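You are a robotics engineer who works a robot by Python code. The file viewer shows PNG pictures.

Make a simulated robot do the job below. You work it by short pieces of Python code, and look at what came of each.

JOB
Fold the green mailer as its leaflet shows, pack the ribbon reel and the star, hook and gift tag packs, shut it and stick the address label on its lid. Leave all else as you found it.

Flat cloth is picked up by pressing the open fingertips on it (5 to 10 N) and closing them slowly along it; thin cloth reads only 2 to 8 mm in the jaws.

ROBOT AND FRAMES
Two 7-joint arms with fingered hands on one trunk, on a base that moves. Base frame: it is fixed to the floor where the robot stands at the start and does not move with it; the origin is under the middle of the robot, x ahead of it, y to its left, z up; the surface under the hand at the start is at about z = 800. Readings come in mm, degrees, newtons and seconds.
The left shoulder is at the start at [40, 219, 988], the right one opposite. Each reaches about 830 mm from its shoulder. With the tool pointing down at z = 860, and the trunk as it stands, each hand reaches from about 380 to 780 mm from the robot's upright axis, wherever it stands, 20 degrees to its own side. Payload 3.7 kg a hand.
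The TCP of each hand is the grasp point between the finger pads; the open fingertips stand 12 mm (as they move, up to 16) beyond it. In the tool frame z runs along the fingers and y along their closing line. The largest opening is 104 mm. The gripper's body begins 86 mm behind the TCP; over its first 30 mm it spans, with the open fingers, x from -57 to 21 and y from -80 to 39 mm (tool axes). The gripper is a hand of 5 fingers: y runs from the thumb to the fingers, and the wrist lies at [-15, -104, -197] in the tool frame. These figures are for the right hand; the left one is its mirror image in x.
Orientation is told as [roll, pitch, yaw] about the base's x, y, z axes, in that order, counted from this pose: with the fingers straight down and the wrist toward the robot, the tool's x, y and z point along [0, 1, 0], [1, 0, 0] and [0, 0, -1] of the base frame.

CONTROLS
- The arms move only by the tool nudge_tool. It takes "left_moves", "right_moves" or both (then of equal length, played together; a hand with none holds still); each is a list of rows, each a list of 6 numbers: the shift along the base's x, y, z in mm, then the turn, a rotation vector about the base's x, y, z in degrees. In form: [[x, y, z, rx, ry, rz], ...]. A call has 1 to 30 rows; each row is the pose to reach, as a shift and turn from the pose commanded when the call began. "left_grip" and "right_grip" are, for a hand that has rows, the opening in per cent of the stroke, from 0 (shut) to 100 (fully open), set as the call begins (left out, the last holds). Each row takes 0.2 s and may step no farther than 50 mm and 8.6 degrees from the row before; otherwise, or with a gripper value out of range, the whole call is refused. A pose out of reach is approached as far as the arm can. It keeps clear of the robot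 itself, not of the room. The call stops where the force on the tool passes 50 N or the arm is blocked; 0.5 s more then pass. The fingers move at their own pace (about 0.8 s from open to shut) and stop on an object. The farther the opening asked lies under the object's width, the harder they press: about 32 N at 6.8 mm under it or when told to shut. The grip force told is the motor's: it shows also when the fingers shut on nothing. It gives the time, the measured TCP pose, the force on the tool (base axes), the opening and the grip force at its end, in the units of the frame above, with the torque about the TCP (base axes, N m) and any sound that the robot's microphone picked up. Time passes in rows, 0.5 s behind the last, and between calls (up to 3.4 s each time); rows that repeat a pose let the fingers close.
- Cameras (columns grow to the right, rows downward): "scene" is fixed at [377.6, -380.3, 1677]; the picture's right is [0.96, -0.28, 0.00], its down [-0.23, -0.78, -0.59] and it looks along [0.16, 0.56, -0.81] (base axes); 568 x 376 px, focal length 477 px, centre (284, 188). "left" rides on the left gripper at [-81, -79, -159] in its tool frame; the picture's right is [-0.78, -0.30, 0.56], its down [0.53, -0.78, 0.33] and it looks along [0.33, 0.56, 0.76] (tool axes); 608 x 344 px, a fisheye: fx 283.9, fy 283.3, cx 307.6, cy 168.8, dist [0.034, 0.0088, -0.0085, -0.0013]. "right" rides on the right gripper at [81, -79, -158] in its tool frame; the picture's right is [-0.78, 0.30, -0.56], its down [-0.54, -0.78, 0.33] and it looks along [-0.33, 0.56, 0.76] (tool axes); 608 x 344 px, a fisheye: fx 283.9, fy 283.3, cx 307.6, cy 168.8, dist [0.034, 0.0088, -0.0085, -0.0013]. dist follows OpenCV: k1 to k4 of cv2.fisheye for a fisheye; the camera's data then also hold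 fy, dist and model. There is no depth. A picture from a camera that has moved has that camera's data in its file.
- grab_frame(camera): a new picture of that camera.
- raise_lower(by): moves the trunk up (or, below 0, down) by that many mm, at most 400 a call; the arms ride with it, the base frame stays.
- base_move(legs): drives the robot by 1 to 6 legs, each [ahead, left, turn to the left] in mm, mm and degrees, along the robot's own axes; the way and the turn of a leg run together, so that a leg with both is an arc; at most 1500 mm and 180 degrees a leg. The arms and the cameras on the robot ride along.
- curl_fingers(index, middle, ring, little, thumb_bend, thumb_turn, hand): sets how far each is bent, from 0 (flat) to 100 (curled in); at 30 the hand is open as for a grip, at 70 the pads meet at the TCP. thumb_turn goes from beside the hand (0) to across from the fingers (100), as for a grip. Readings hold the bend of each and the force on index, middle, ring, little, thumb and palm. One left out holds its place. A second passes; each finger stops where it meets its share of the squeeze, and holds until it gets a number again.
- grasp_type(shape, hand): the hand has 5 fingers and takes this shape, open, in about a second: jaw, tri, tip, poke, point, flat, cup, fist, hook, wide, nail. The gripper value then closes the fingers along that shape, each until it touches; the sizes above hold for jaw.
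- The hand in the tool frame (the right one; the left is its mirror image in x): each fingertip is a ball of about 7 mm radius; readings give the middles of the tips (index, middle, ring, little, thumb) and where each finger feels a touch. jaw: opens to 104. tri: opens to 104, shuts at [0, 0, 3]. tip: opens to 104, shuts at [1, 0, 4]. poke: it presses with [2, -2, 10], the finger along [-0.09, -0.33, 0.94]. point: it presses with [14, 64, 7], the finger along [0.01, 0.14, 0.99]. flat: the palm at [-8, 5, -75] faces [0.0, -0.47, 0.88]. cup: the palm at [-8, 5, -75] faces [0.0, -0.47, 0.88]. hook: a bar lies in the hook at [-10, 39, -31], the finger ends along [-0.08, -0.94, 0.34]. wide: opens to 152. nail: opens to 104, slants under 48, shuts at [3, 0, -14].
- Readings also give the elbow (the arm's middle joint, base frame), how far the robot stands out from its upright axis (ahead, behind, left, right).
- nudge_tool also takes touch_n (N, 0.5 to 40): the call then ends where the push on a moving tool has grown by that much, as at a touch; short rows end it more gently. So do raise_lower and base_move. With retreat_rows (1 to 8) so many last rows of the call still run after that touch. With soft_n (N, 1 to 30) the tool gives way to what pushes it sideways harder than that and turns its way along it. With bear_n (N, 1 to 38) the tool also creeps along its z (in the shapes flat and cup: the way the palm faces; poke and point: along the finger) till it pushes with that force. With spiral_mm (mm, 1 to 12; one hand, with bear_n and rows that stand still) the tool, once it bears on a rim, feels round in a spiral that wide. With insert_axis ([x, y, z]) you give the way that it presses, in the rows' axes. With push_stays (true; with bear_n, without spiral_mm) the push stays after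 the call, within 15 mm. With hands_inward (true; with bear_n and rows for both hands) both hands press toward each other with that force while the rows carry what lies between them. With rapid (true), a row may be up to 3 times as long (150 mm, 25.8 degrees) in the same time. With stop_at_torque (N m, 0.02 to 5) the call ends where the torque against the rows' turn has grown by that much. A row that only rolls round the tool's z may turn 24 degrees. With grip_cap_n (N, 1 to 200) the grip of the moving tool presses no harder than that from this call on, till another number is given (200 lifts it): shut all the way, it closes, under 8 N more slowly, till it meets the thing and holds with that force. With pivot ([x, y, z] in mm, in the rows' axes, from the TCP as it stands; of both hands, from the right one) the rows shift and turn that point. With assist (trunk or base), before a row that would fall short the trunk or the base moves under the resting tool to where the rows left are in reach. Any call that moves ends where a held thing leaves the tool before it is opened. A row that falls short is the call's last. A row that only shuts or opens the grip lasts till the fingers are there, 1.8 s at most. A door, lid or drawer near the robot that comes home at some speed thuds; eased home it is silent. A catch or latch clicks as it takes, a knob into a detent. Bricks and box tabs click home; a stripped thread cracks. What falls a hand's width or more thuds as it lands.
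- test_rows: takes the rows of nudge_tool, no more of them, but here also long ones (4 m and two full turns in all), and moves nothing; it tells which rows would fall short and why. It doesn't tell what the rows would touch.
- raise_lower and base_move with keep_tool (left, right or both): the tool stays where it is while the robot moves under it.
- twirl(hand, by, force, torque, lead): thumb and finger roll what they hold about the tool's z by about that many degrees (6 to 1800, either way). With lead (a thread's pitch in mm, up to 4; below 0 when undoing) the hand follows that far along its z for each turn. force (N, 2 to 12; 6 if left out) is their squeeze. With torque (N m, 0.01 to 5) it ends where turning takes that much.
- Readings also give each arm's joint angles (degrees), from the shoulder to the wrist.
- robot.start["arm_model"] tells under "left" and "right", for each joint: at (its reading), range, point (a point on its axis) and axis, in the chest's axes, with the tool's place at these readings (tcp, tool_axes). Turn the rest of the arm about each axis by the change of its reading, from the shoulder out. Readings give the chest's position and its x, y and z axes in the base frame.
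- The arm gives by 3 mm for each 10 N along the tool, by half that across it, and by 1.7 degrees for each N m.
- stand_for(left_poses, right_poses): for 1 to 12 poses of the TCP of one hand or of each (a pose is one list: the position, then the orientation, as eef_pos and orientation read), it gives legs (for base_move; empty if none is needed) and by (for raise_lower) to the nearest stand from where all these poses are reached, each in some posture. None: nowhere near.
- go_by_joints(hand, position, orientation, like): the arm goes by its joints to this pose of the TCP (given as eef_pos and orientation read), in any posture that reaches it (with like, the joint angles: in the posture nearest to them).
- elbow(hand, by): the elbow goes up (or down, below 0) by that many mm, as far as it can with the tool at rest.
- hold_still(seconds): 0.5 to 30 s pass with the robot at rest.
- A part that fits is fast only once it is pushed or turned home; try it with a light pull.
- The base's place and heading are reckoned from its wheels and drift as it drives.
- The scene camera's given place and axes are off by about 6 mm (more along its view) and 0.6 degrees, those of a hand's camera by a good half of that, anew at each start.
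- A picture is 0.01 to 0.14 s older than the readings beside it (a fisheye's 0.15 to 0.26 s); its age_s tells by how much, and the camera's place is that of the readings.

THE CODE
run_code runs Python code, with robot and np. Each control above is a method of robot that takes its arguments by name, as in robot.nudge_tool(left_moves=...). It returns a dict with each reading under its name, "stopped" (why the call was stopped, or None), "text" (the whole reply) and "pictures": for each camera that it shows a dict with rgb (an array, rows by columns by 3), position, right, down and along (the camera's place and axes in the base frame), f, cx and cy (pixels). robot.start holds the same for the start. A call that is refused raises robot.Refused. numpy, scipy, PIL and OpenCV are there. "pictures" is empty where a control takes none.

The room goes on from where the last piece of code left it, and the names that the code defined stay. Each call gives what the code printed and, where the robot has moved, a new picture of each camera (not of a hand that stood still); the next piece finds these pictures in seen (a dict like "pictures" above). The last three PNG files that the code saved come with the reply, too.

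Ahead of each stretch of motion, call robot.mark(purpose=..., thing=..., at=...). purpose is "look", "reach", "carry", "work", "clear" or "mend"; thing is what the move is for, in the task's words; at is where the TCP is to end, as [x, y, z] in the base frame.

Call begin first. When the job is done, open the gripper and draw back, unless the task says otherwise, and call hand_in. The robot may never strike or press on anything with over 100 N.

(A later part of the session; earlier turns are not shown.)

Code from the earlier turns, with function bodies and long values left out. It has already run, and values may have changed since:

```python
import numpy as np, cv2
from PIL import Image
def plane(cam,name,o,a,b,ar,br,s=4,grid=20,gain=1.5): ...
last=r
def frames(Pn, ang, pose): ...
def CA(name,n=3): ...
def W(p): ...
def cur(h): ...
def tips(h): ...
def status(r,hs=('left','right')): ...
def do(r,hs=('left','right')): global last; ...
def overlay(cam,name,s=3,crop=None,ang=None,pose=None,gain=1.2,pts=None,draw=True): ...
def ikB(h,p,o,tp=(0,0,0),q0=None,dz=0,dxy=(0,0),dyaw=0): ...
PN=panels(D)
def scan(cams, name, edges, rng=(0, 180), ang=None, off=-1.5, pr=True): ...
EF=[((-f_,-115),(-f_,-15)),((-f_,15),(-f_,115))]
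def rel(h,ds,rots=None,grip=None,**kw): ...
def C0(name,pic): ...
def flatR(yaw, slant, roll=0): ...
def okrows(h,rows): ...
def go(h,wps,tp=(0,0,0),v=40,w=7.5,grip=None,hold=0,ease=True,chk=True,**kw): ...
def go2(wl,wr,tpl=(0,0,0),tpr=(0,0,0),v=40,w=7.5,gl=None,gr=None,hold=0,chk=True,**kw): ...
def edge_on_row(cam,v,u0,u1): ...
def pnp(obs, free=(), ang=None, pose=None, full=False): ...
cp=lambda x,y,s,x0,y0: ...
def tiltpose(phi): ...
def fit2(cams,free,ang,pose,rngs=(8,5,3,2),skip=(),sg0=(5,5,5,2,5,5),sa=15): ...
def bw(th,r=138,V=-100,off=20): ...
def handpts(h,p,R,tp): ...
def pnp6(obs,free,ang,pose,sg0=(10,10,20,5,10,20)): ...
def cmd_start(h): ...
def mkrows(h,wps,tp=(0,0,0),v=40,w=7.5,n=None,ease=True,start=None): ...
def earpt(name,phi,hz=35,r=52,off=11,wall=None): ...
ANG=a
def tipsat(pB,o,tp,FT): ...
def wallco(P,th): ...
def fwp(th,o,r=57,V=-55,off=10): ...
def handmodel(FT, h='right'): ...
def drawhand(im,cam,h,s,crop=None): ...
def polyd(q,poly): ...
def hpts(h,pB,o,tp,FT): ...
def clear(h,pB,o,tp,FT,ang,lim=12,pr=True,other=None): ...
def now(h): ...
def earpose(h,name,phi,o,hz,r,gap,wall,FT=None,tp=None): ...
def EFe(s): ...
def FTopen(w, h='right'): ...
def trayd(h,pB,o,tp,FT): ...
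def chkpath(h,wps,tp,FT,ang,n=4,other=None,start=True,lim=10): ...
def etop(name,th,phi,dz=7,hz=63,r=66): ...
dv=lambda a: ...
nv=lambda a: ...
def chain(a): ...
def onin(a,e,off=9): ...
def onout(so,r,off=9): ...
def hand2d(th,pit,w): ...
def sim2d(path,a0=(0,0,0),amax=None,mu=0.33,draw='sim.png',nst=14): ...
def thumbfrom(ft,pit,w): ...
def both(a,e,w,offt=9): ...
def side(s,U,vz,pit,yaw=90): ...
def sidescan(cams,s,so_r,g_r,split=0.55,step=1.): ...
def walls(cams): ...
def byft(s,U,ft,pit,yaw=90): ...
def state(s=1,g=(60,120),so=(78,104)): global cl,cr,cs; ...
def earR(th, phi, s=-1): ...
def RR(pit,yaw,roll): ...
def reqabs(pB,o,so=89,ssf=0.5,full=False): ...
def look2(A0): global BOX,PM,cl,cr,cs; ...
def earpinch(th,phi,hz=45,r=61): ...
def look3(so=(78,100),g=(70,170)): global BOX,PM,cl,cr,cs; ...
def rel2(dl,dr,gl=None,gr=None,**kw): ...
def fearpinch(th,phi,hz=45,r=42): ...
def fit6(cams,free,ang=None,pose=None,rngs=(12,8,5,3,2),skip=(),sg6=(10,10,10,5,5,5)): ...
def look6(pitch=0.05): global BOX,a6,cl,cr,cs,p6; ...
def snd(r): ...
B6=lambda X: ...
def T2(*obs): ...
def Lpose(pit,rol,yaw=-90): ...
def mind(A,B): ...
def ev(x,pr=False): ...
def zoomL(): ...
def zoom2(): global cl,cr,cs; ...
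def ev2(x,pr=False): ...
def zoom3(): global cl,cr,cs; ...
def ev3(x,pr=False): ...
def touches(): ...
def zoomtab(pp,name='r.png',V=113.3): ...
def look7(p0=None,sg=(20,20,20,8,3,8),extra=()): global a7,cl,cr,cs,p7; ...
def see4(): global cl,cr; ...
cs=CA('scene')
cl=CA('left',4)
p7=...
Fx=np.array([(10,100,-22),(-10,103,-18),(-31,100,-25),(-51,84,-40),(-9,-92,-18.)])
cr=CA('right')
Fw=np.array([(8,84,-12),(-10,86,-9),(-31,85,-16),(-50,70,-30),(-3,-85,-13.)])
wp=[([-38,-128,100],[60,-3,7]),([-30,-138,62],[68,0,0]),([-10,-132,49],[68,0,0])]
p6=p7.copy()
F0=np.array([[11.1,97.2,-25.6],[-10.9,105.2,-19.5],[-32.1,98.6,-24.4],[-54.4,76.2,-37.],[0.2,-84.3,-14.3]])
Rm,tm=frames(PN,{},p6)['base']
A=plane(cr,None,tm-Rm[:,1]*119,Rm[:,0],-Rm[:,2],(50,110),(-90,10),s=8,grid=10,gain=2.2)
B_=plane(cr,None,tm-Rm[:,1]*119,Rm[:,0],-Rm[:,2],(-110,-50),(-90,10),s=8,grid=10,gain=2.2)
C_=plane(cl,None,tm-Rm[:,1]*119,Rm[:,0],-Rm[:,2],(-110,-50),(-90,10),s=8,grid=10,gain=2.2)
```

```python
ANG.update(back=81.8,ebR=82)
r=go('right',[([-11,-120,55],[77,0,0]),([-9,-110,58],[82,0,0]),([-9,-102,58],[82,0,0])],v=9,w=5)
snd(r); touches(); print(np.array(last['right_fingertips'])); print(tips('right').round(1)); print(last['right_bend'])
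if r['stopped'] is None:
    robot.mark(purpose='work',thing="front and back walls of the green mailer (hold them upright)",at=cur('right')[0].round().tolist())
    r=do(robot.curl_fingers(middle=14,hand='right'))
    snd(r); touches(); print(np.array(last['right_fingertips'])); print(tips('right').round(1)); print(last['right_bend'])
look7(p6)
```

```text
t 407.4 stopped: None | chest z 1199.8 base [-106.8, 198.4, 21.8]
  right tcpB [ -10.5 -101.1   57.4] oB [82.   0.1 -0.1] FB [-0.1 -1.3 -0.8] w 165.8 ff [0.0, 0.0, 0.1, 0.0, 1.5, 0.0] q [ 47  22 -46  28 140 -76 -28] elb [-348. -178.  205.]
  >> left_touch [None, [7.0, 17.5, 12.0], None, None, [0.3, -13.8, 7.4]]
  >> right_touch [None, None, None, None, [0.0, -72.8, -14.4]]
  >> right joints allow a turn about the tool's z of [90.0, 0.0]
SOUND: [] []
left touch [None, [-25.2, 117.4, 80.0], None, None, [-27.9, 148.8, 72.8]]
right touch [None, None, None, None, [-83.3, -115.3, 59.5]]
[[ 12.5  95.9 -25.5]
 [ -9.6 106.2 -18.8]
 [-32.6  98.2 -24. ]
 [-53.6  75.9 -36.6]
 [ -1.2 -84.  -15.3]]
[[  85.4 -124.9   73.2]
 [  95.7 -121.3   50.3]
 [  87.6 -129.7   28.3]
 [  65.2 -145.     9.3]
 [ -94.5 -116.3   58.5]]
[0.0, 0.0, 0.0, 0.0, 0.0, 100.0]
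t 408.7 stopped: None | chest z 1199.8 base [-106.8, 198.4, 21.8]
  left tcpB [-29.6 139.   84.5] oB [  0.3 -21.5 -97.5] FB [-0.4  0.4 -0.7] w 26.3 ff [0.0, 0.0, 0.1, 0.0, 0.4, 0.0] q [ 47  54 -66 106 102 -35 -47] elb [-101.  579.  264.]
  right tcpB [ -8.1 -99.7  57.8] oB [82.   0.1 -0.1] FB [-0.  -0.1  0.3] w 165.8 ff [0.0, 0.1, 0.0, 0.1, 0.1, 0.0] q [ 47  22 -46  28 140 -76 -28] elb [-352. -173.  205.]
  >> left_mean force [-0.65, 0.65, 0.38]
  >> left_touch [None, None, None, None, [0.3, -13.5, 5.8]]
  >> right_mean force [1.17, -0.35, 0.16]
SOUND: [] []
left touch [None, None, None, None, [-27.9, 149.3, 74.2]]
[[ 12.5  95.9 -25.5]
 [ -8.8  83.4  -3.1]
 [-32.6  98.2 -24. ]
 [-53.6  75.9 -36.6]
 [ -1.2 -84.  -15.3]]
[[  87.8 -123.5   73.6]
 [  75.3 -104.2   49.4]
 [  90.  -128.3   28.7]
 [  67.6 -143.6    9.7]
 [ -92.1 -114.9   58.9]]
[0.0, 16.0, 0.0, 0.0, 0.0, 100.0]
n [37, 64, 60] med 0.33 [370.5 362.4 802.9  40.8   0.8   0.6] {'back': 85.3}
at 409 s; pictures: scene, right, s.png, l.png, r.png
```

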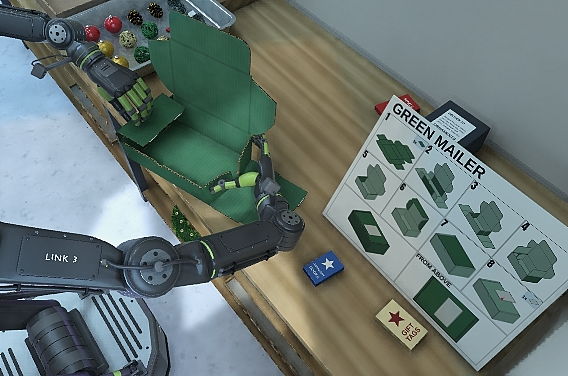

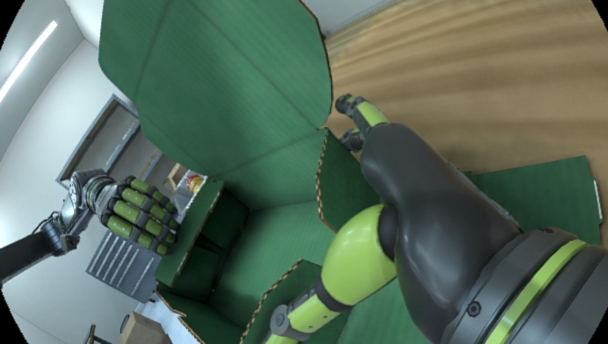

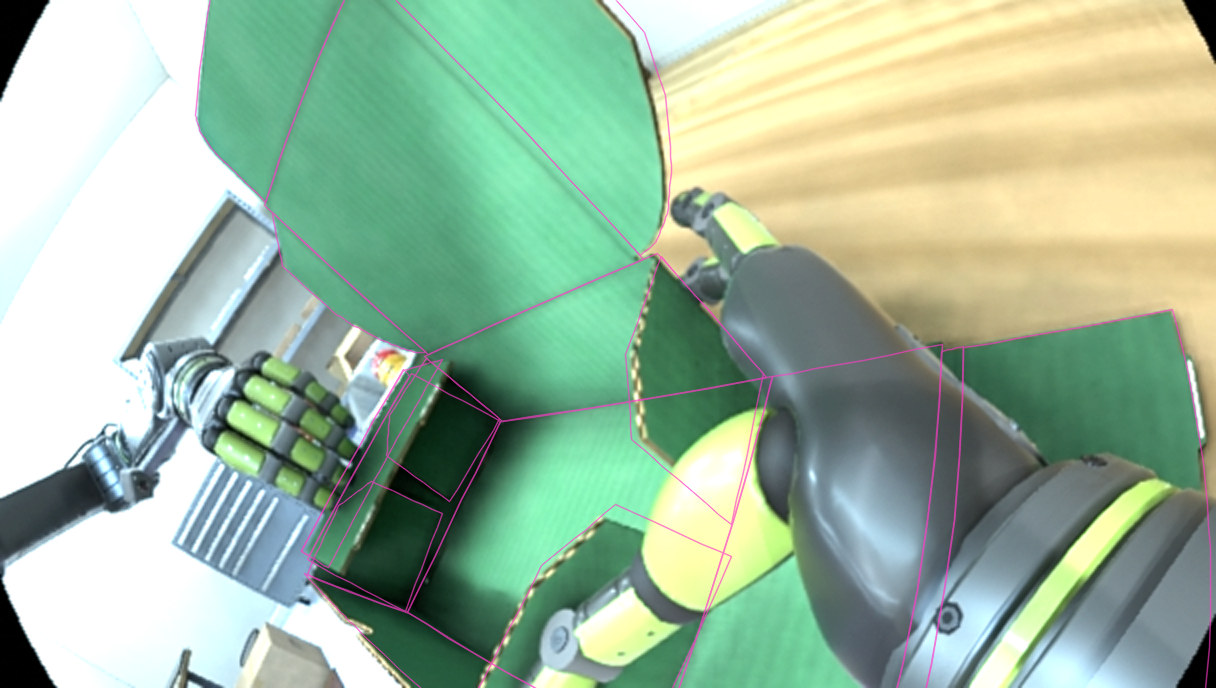

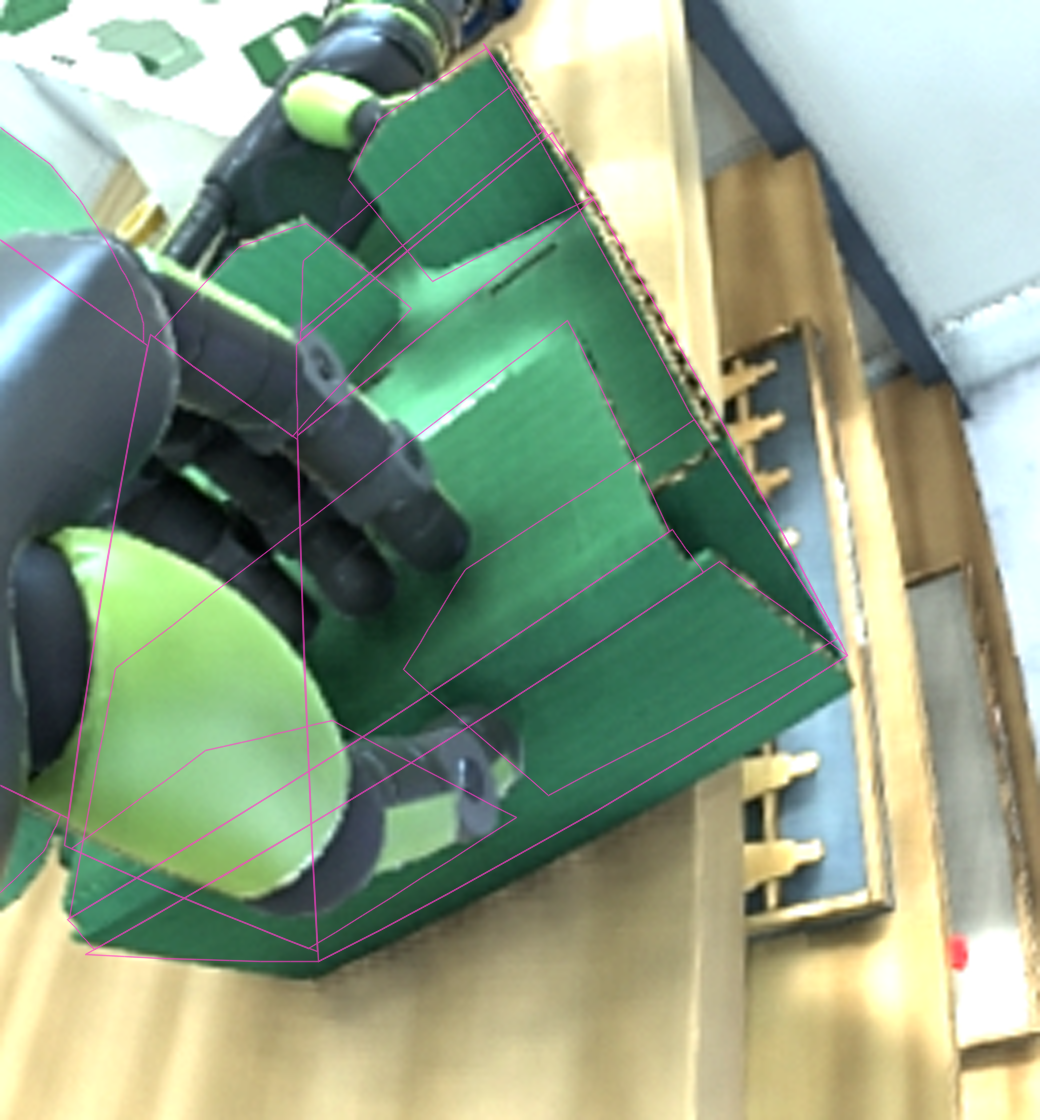

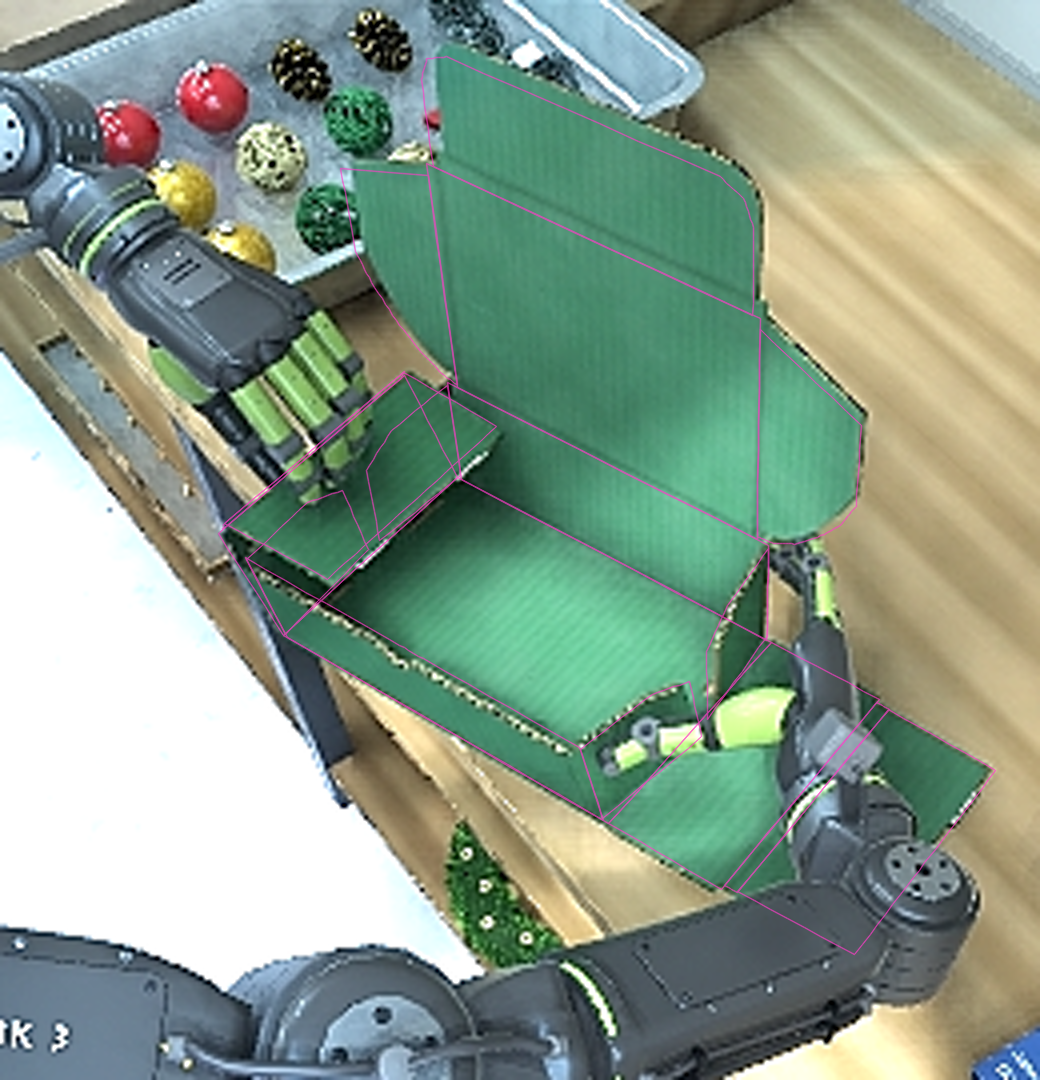

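```python
cr=CA('right',6); cl=CA('left',4); cs=CA('scene')
ANG['back']=82
a7,p7=fit6([cl,cr,cs],['back'],pose=np.r_[370.5,363,802.5,40.8,-0.3,0],rngs=(12,8,5,3,2),skip=('ebL','efL','siL','ssL','soL','front','efR','ebR'),sg6=(10,10,0.5,5,0.15,0.15))
ANG['back']=a7['back']; p6=p7.copy(); BOX=np.r_[p6[:2],803,p6[3]]
print(scan([cl,cr,cs],'front',EF,(76,100))); ANG['front']=84
ANG.update(sidescan([cl,cr,cs],1,(62,84),(100,135),split=0.45))
status(last); touches(); print(tips('left').round(1)); print(tips('right').round(1))
overlay(cr,'s.png',s=2,gain=1.8,pose=p7)
overlay(cl,'l.png',s=4,gain=2.2,crop=(200,60,460,340),pose=p7)
Rm,tm=frames(PN,{},p6)['base']
A=plane(cr,None,tm-Rm[:,1]*119,Rm[:,0],-Rm[:,2],(50,110),(-90,10),s=8,grid=10,gain=2.2)
B_=plane(cr,None,tm-Rm[:,1]*119,Rm[:,0],-Rm[:,2],(-110,-50),(-90,10),s=8,grid=10,gain=2.2)
C_=plane(cl,None,tm-Rm[:,1]*119,Rm[:,0],-Rm[:,2],(-110,-50),(-90,10),s=8,grid=10,gain=2.2)
Image.fromarray(np.hstack([B_,C_,A])).save('r.png')
```

```text
n [33, 69, 61] med 0.37 [370.5 362.4 802.6  40.8   0.7   0.6] {'back': 85.1}
front [(96.5, 0.011), (84.5, 0.073), (83.0, 0.171)]
[(96.5, 0.011), (84.5, 0.073), (83.0, 0.171)]
[(np.float64(0.046), 70.0, 116.5), (np.float64(0.046), 68.0, 118.0), (np.float64(0.044), 67.0, 119.5), (np.float64(0.043), 73.0, 113.5)]
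t 408.7 stopped: None | chest z 1199.8 base [-106.8, 198.4, 21.8]
  left tcpB [-25.9 132.8  84.5] oB [  0.3 -21.5 -93.1] FB [-0.4  0.3 -0.7] w 26.3 ff [0.0, 0.0, 0.1, 0.0, 0.4, 0.0] q [ 47  54 -66 106 102 -35 -47] elb [-132.  566.  264.]
  right tcpB [  14.1 -103.5   57.8] oB [82.   0.1  4.3] FB [ 0.  -0.1  0.3] w 165.8 ff [0.0, 0.1, 0.0, 0.1, 0.1, 0.0] q [ 47  22 -46  28 140 -76 -28] elb [-323. -203.  205.]
  >> left_mean force [-0.65, 0.65, 0.38]
  >> left_touch [None, None, None, None, [0.3, -13.5, 5.8]]
  >> right_mean force [1.17, -0.35, 0.16]
left touch [None, None, None, None, [-25.1, 143.2, 74.2]]
[[-32.6 114.   87.5]
 [-15.1 113.4  87.6]
 [  0.1 114.   91.5]
 [ 16.1 114.9 103.8]
 [-25.3 152.   74.7]]
[[ 111.5 -119.7   73.6]
 [  97.6 -101.5   49.4]
 [ 114.1 -124.3   28.7]
 [  93.  -141.3    9.7]
 [ -68.5 -125.1   58.9]]
at 409 s; pictures: s.png, l.png, r.png
```

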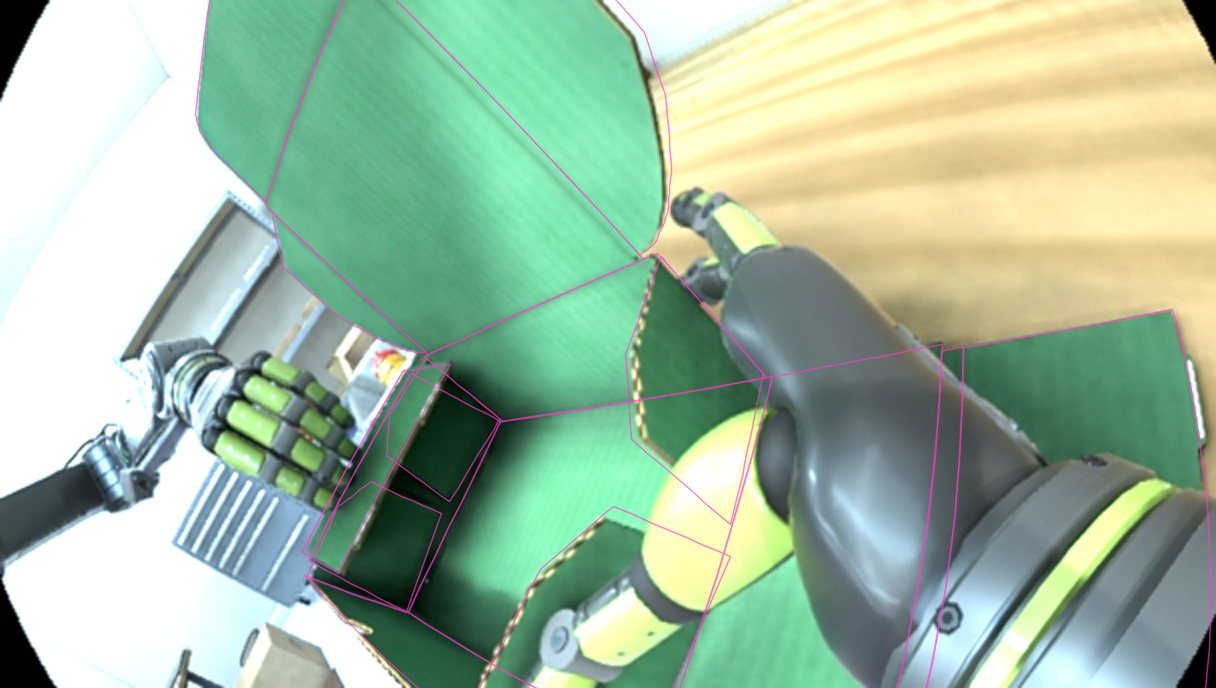

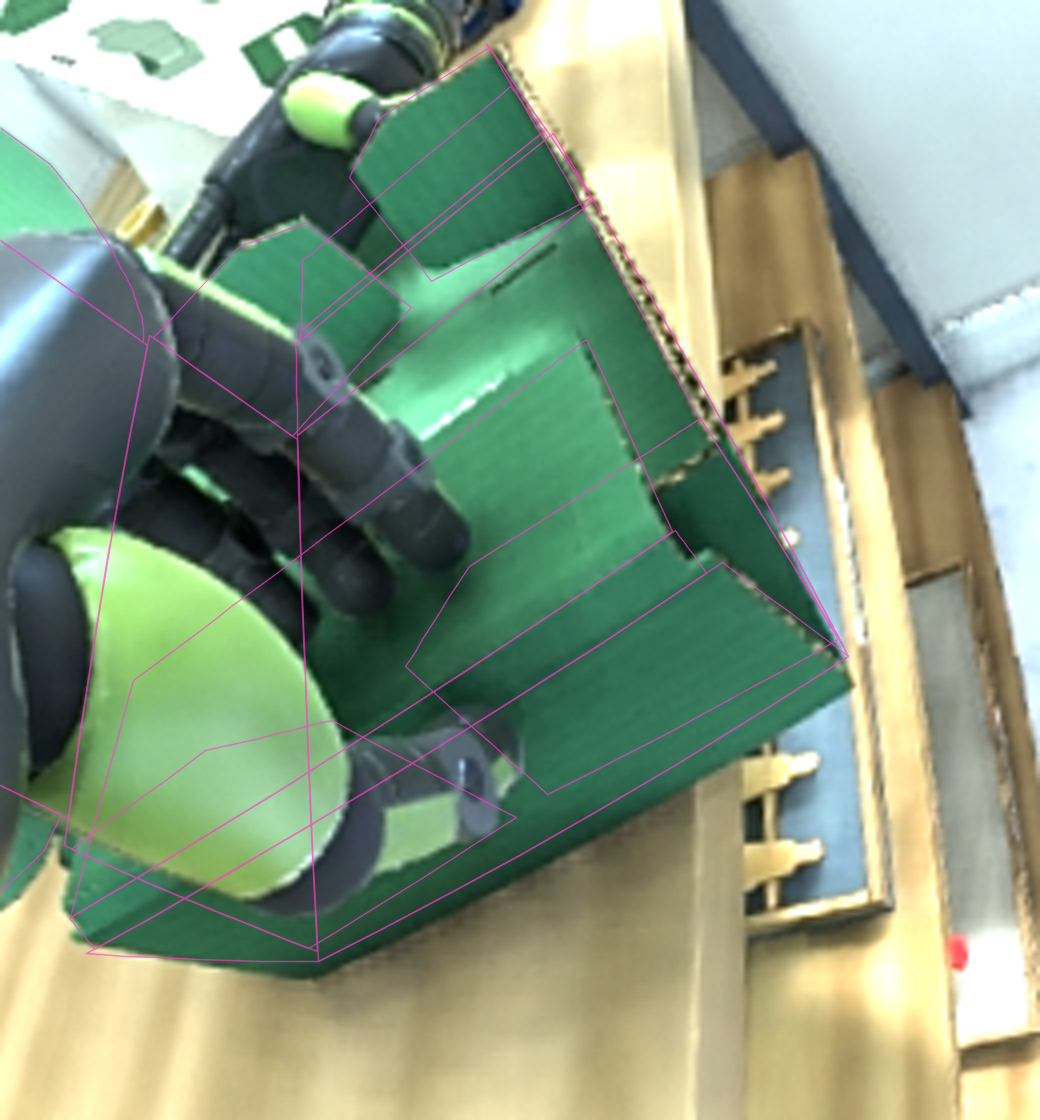

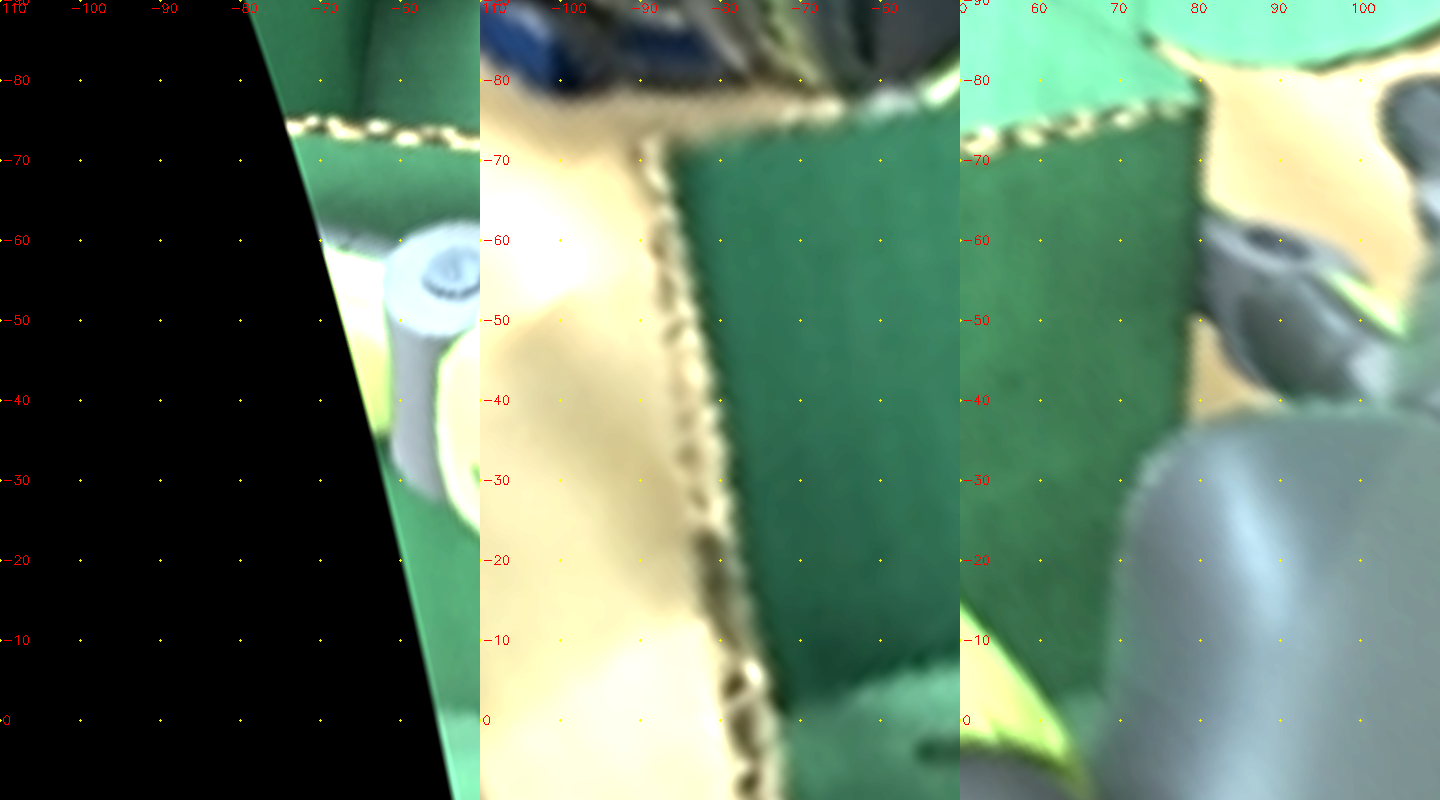

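```python
ANG['back']=82; ANG['lid']=-0.5
for cams in ([cl,cs],[cl,cr,cs]):
    a7,p7=fit6(cams,['back'],pose=np.r_[368,366,802.5,40.8,-0.3,0],rngs=(6,4,3,2),skip=('ebL','efL','siL','ssL','soL','front','efR','ebR'),sg6=(10,10,0.5,5,0.15,0.15))
    if len(cams)==2: pA=p7.copy(); aA=dict(a7)
overlay(cr,'s.png',s=2,gain=1.8,pose=pA,ang=aA)
overlay(cl,'l.png',s=4,gain=2.2,crop=(200,60,460,340),pose=pA,ang=aA)
overlay(cs,'r.png',s=4,gain=1.6,crop=(60,0,320,270),pose=pA,ang=aA)
```

```text
n [27, 84] med 0.19 [369.3 365.2 802.9  40.1  -0.3   0.3] {'back': 82.2}
n [33, 69, 61] med 0.36 [370.5 362.4 802.6  40.7   0.6   0.6] {'back': 85.3}
at 409 s; pictures: s.png, l.png, r.png
```

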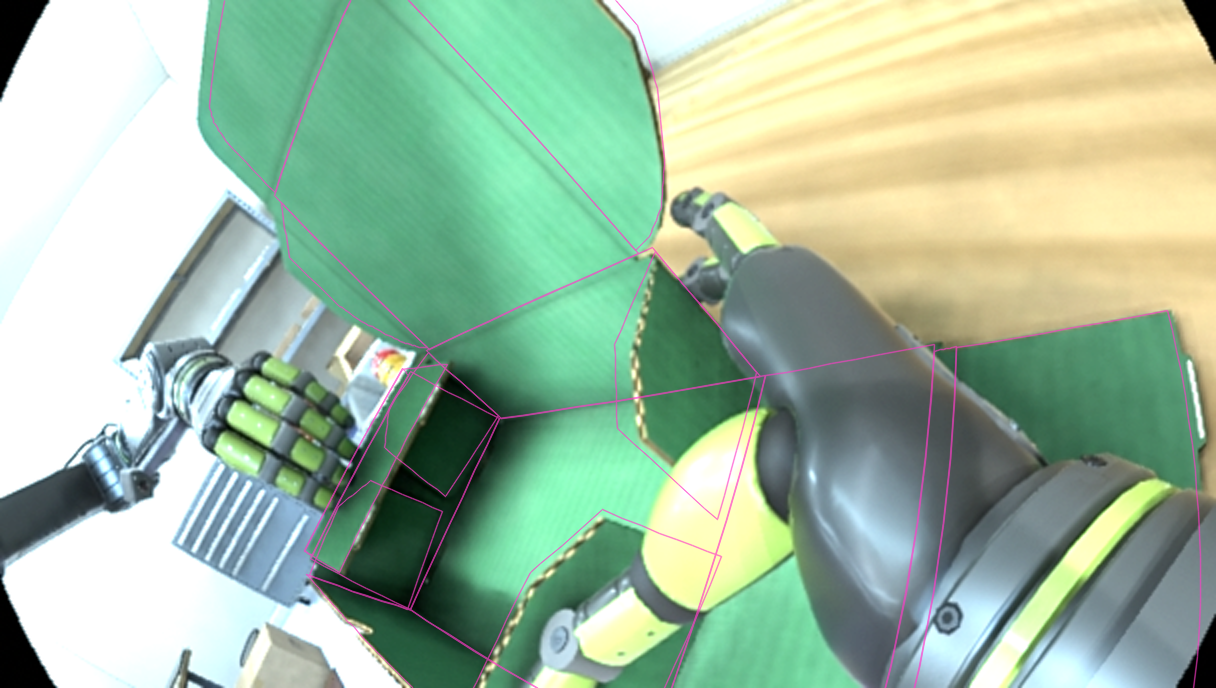

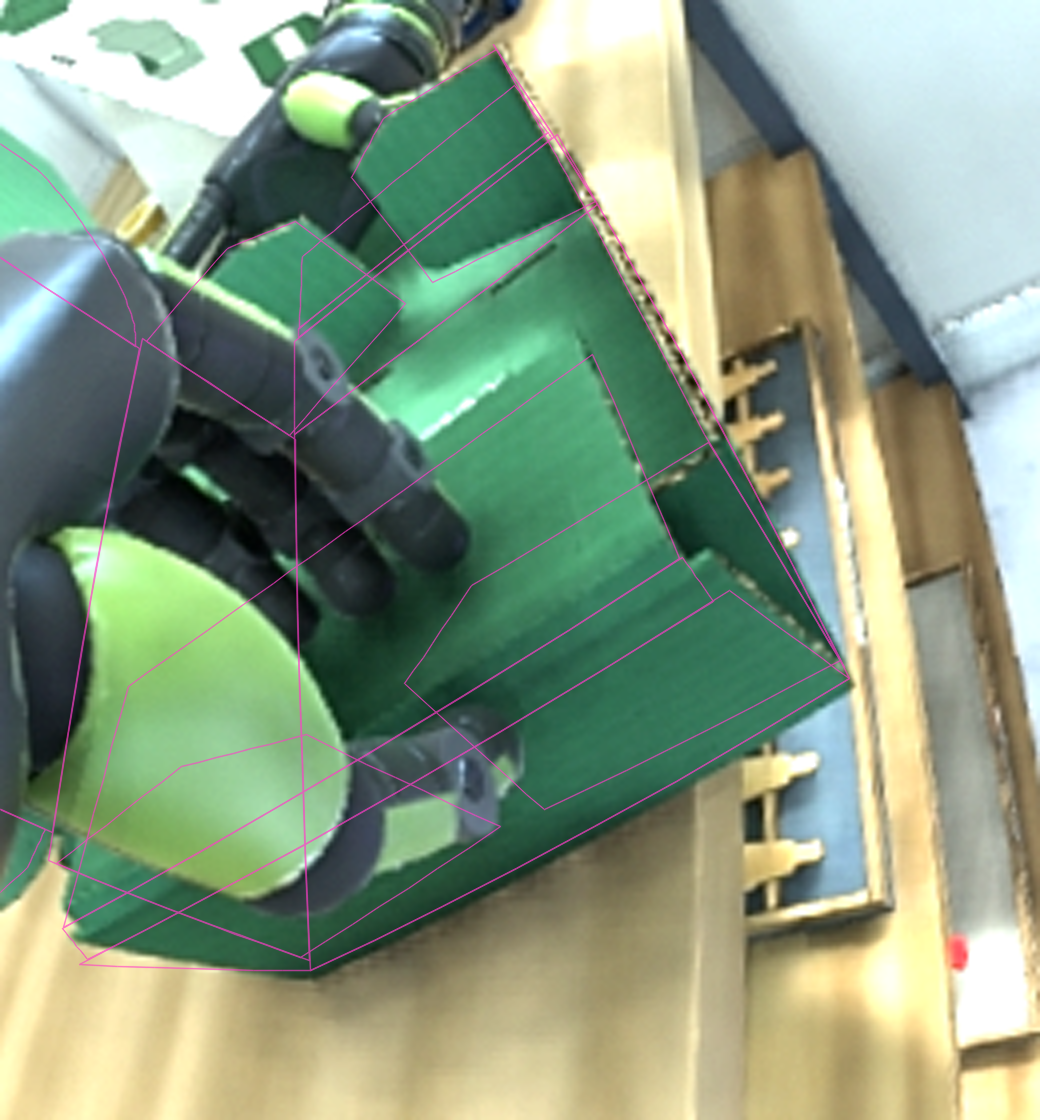

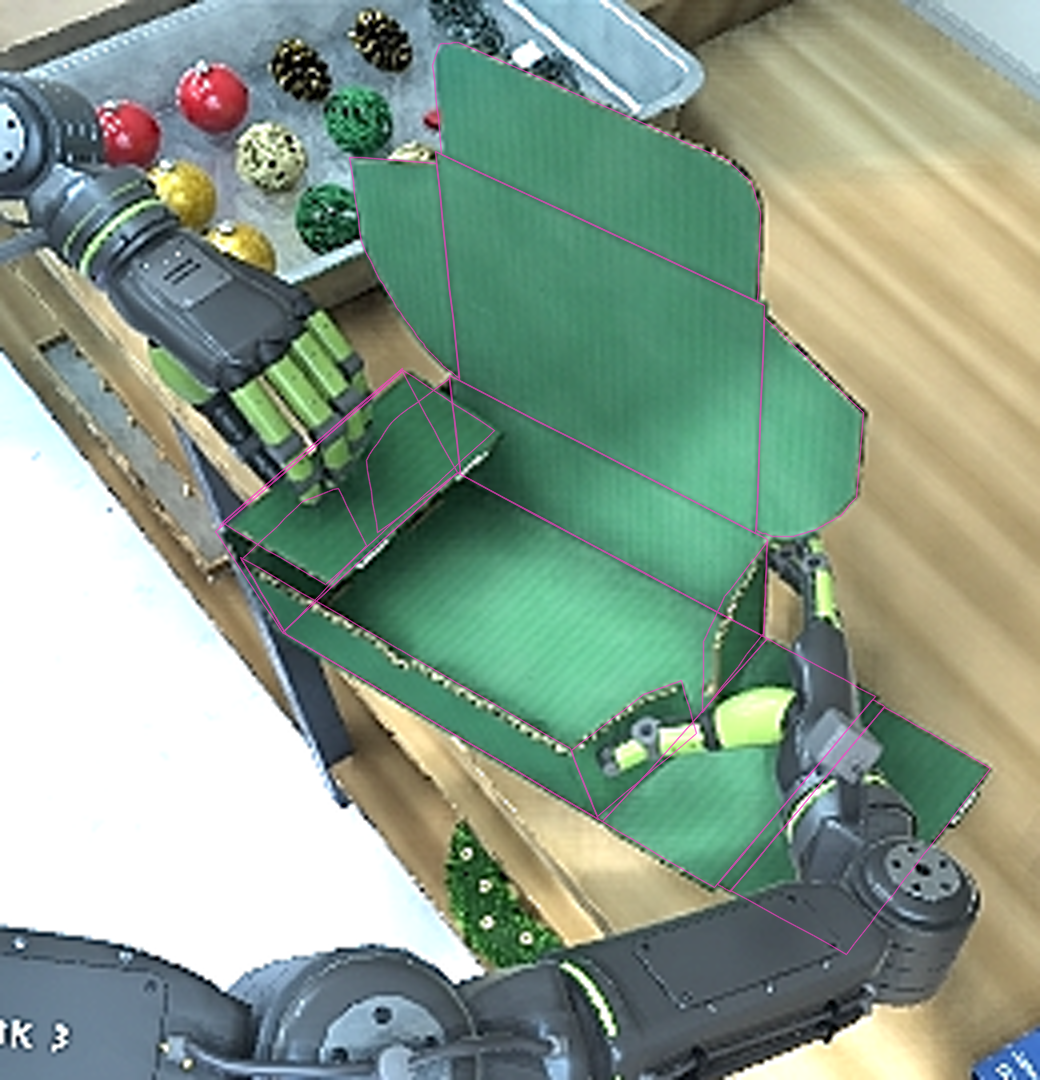

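```python
p6=np.array([370.0,363.8,802.8,40.4,-0.3,0.2]); BOX=np.r_[p6[:2],803,p6[3]]; ANG.update(back=82.2,front=83.5)
robot.mark(purpose='mend',thing="front and back walls of the green mailer (span them anew)",at=W([-9,-104,58]).round().tolist())
r=do(robot.curl_fingers(middle=0,hand='right'),('right',))
r=go('right',[([10,-111,58],[82,0,2]),([-7,-111,58],[82,0,-1]),([-9,-105,58],[82,0,-1])],v=9,w=4)
snd(r); touches(); print(np.array(last['right_fingertips'])); print(tips('right').round(1))
if r['stopped'] is None:
    robot.mark(purpose='work',thing="left side wall of the green mailer",at=W([-26,102,79]).round().tolist())
    r=rel('left',[(0,-3,0),(0,-9,-0.5),(0,-15,-1.5),(0,-21,-3),(0,-26,-4),(0,-29,-5),(0,-29,-5),(0,-29,-5)])
    snd(r); status(last,('right',)); touches(); print(tips('left').round(1))
look7(p6,sg=(10,10,0.5,5,0.15,0.15))
```

```text
t 410.3 stopped: None | chest z 1199.8 base [-106.8, 198.4, 21.8]
  right tcpB [  12.8 -105.9   58.4] oB [82.   0.1  4.7] FB [ 0.2 -0.3  0.6] w 165.8 ff [0.0, 0.0, 0.0, 0.0, 0.6, 0.0] q [ 47  22 -46  29 140 -75 -28] elb [-322. -206.  205.]
  >> left_mean force [-0.4, 0.67, 0.1]
  >> left_touch [None, None, None, None, [0.7, -13.8, 6.5]]
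  >> right_mean force [0.28, -0.37, -0.23]
  >> right_touch [None, None, None, None, [1.2, -82.1, -8.3]]
t 411.8 stopped: None | chest z 1199.6 base [-106.8, 198.4, 21.8]
  right tcpB [ -10.  -105.6   57. ] oB [81.9  0.  -0.6] FB [-0.5 -1.2  0. ] w 165.8 ff [0.0, 0.0, 0.0, 0.1, 1.2, 0.0] q [ 35  30 -40  51 138 -63 -22] elb [-384. -231.  177.]
  >> left_touch [None, None, None, None, [0.6, -13.5, 6.1]]
  >> right_touch [None, None, None, None, [1.1, -76.4, -12.5]]
  >> right joints allow a turn about the tool's z of [110.0, -20.0]
SOUND: [] []
left touch [None, None, None, None, [-26.1, 141.3, 74.0]]
right touch [None, None, None, None, [-86.5, -117.0, 59.9]]
[[ 12.5  95.9 -25.5]
 [-10.7 106.  -19.8]
 [-32.6  98.2 -24. ]
 [-53.6  75.9 -36.6]
 [  0.  -83.7 -14.8]]
[[  85.6 -130.1   73. ]
 [  95.8 -127.8   49.2]
 [  87.9 -135.    28.1]
 [  65.4 -150.2    9.1]
 [ -93.9 -119.4   59.1]]
t 413.9 stopped: None | chest z 1199.6 base [-106.8, 198.4, 21.8]
  left tcpB [-26.2 104.4  81.3] oB [  0.5 -21.1 -92.6] FB [0.4 7.6 2.7] w 23.6 ff [0.0, 0.0, 0.1, 0.0, 7.3, 0.0] q [ 49  49 -68 104  97 -35 -42] elb [-122.  542.  259.]
  >> left_mean force [-3.62, 5.05, 3.9]
  >> left_touch [None, None, None, None, [1.5, -16.9, 5.8]]
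  >> right_mean force [2.97, -3.91, -0.03]
  >> right_touch [[13.6, 94.4, -19.1], None, None, None, [0.7, -75.8, -13.2]]
  >> left joints allow a turn about the tool's z of [160.0, -10.0]
SOUND: [] []
t 413.9 stopped: None | chest z 1199.6 base [-106.8, 198.4, 21.8]
  right tcpB [  -9.6 -106.7   57.5] oB [81.9  0.1 -0.5] FB [-0.  -4.   0.7] w 165.8 ff [1.6, 0.0, 0.1, 0.1, 3.6, 0.0] q [ 35  30 -40  50 138 -64 -22] elb [-383. -230.  176.]
  >> left_mean force [-3.62, 5.05, 3.9]
  >> left_touch [None, None, None, None, [1.5, -16.9, 5.8]]
  >> right_mean force [2.97, -3.91, -0.03]
  >> right_touch [[13.6, 94.4, -19.1], None, None, None, [0.7, -75.8, -13.2]]
  >> left joints allow a turn about the tool's z of [160.0, -10.0]
left touch [None, None, None, None, [-24.0, 118.0, 69.8]]
right touch [[84.6, -124.5, 73.5], None, None, None, [-85.6, -119.0, 60.2]]
[[-32.7  85.5  84.1]
 [-15.2  85.   84.3]
 [ -0.   85.7  88.3]
 [ 15.9  86.7 100.7]
 [-24.2 123.7  71. ]]
n [23, 52, 91] med 0.21 [374.5 361.5 802.7  39.3   1.    0.2] {'back': 82.2}
at 415 s; pictures: scene, right, left, s.png, l.png, r.png
```

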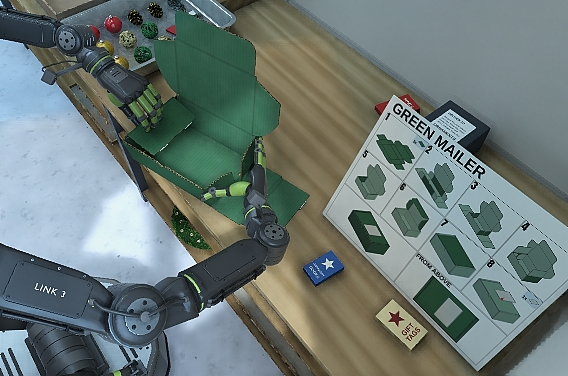

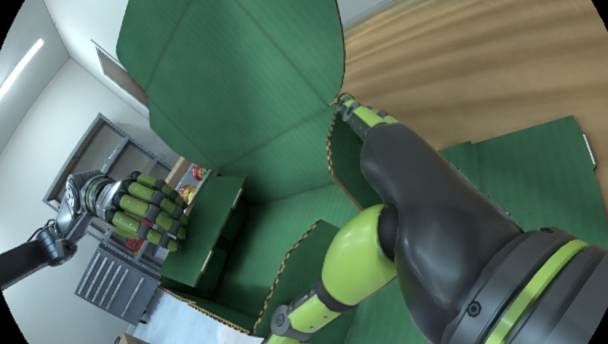

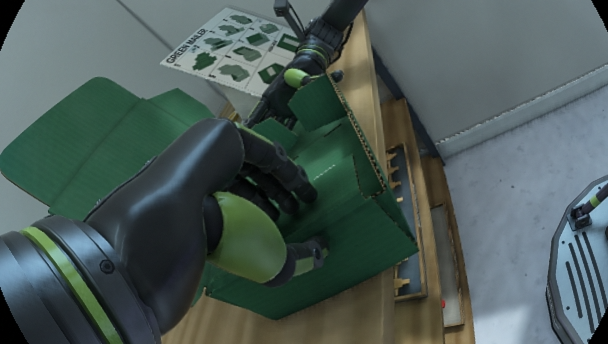

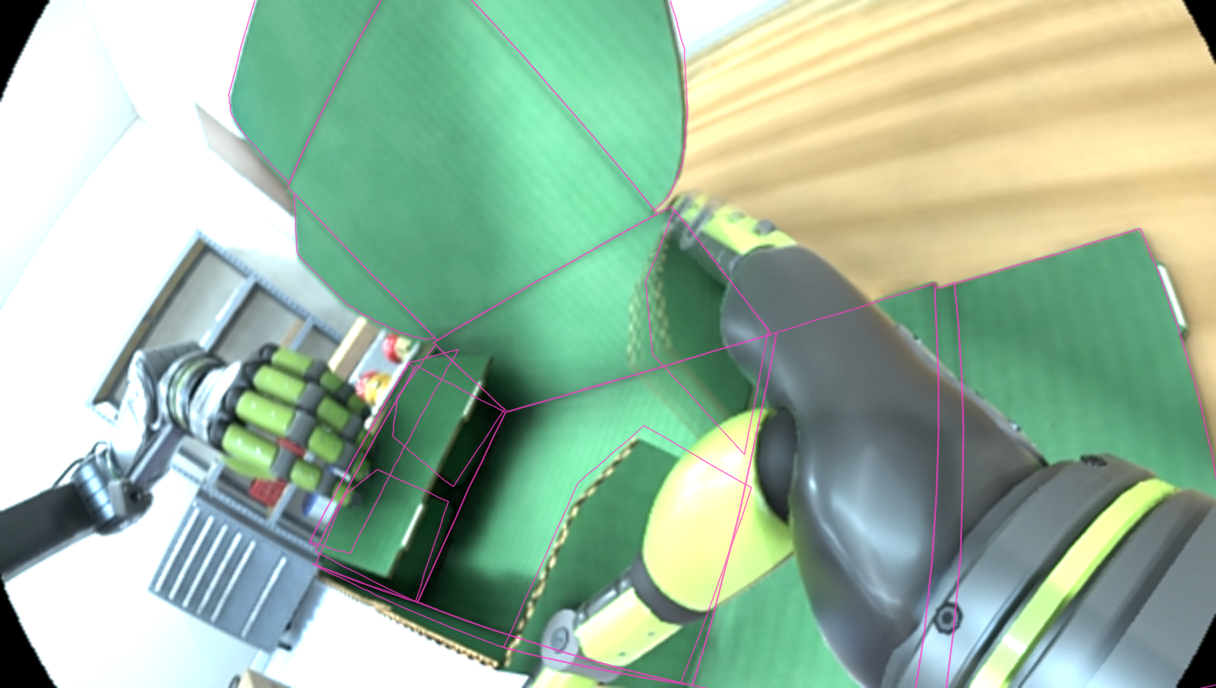

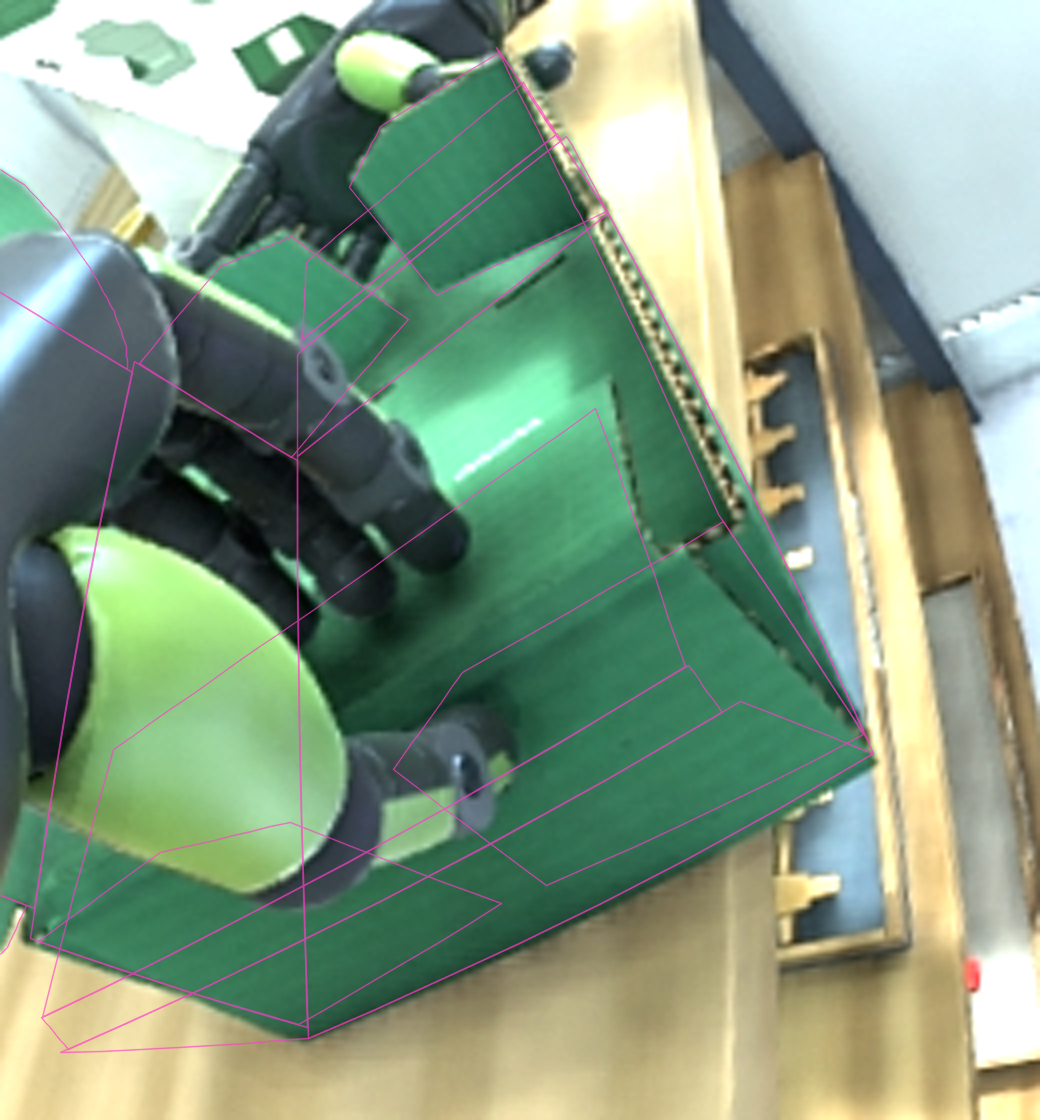

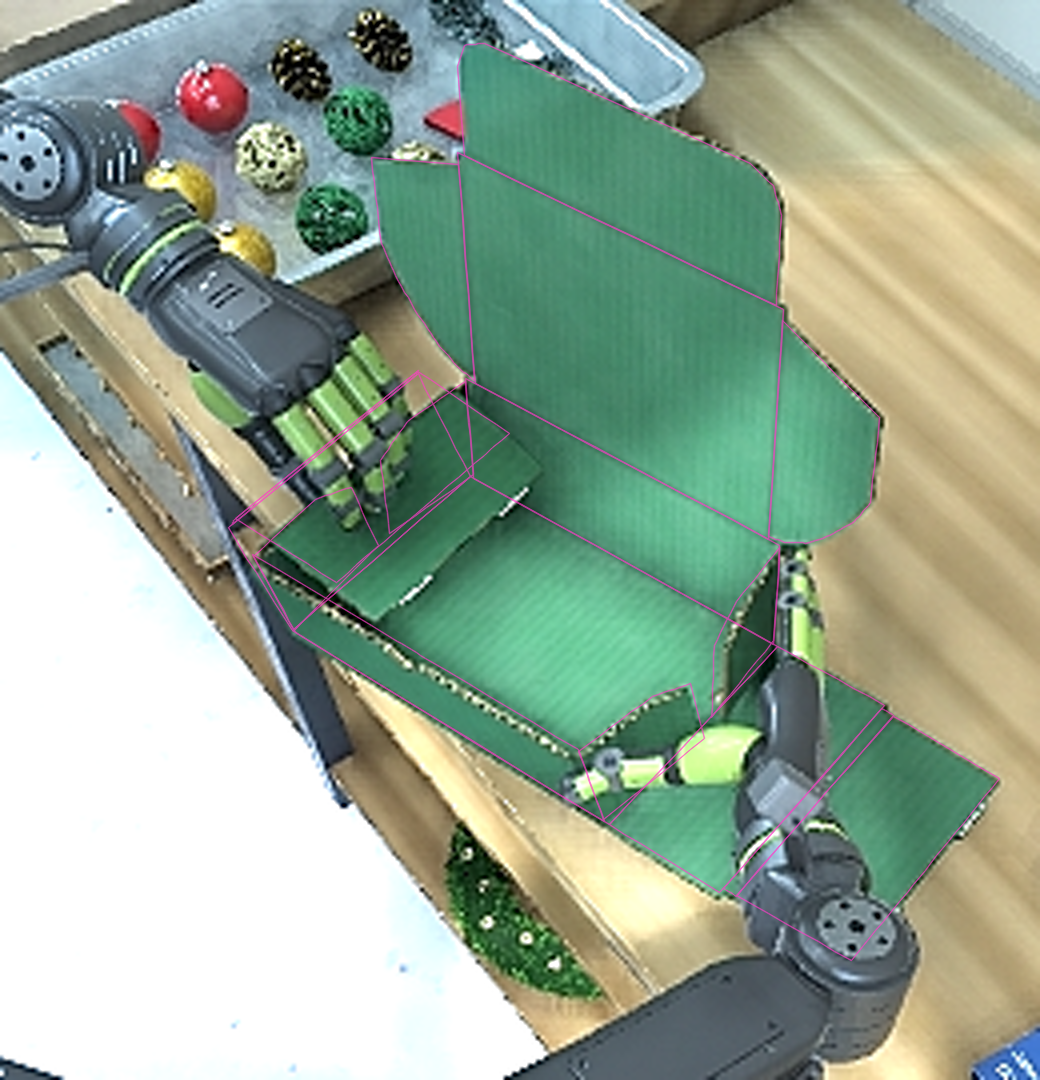

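```python
fs=[robot.grab_frame(camera='right')['pictures']['right']['rgb'] for _ in range(3)]
print([np.abs(fs[0].astype(float)-f).mean() for f in fs[1:]])
im=np.hstack([np.clip(f[70:230,290:430]*2.0,0,255).astype(np.uint8) for f in fs])
Image.fromarray(cv2.resize(im,None,fx=3.4,fy=3.4,interpolation=cv2.INTER_CUBIC)).save('s.png')
cs=CA('scene'); im=np.clip(cs['rgb'][120:220,190:300]*1.6,0,255).astype(np.uint8)
Image.fromarray(cv2.resize(im,None,fx=9,fy=9,interpolation=cv2.INTER_CUBIC)).save('r.png')
```

```text
[np.float64(12.933735592615259), np.float64(18.58031001376989)]
at 415 s; pictures: s.png, r.png
```

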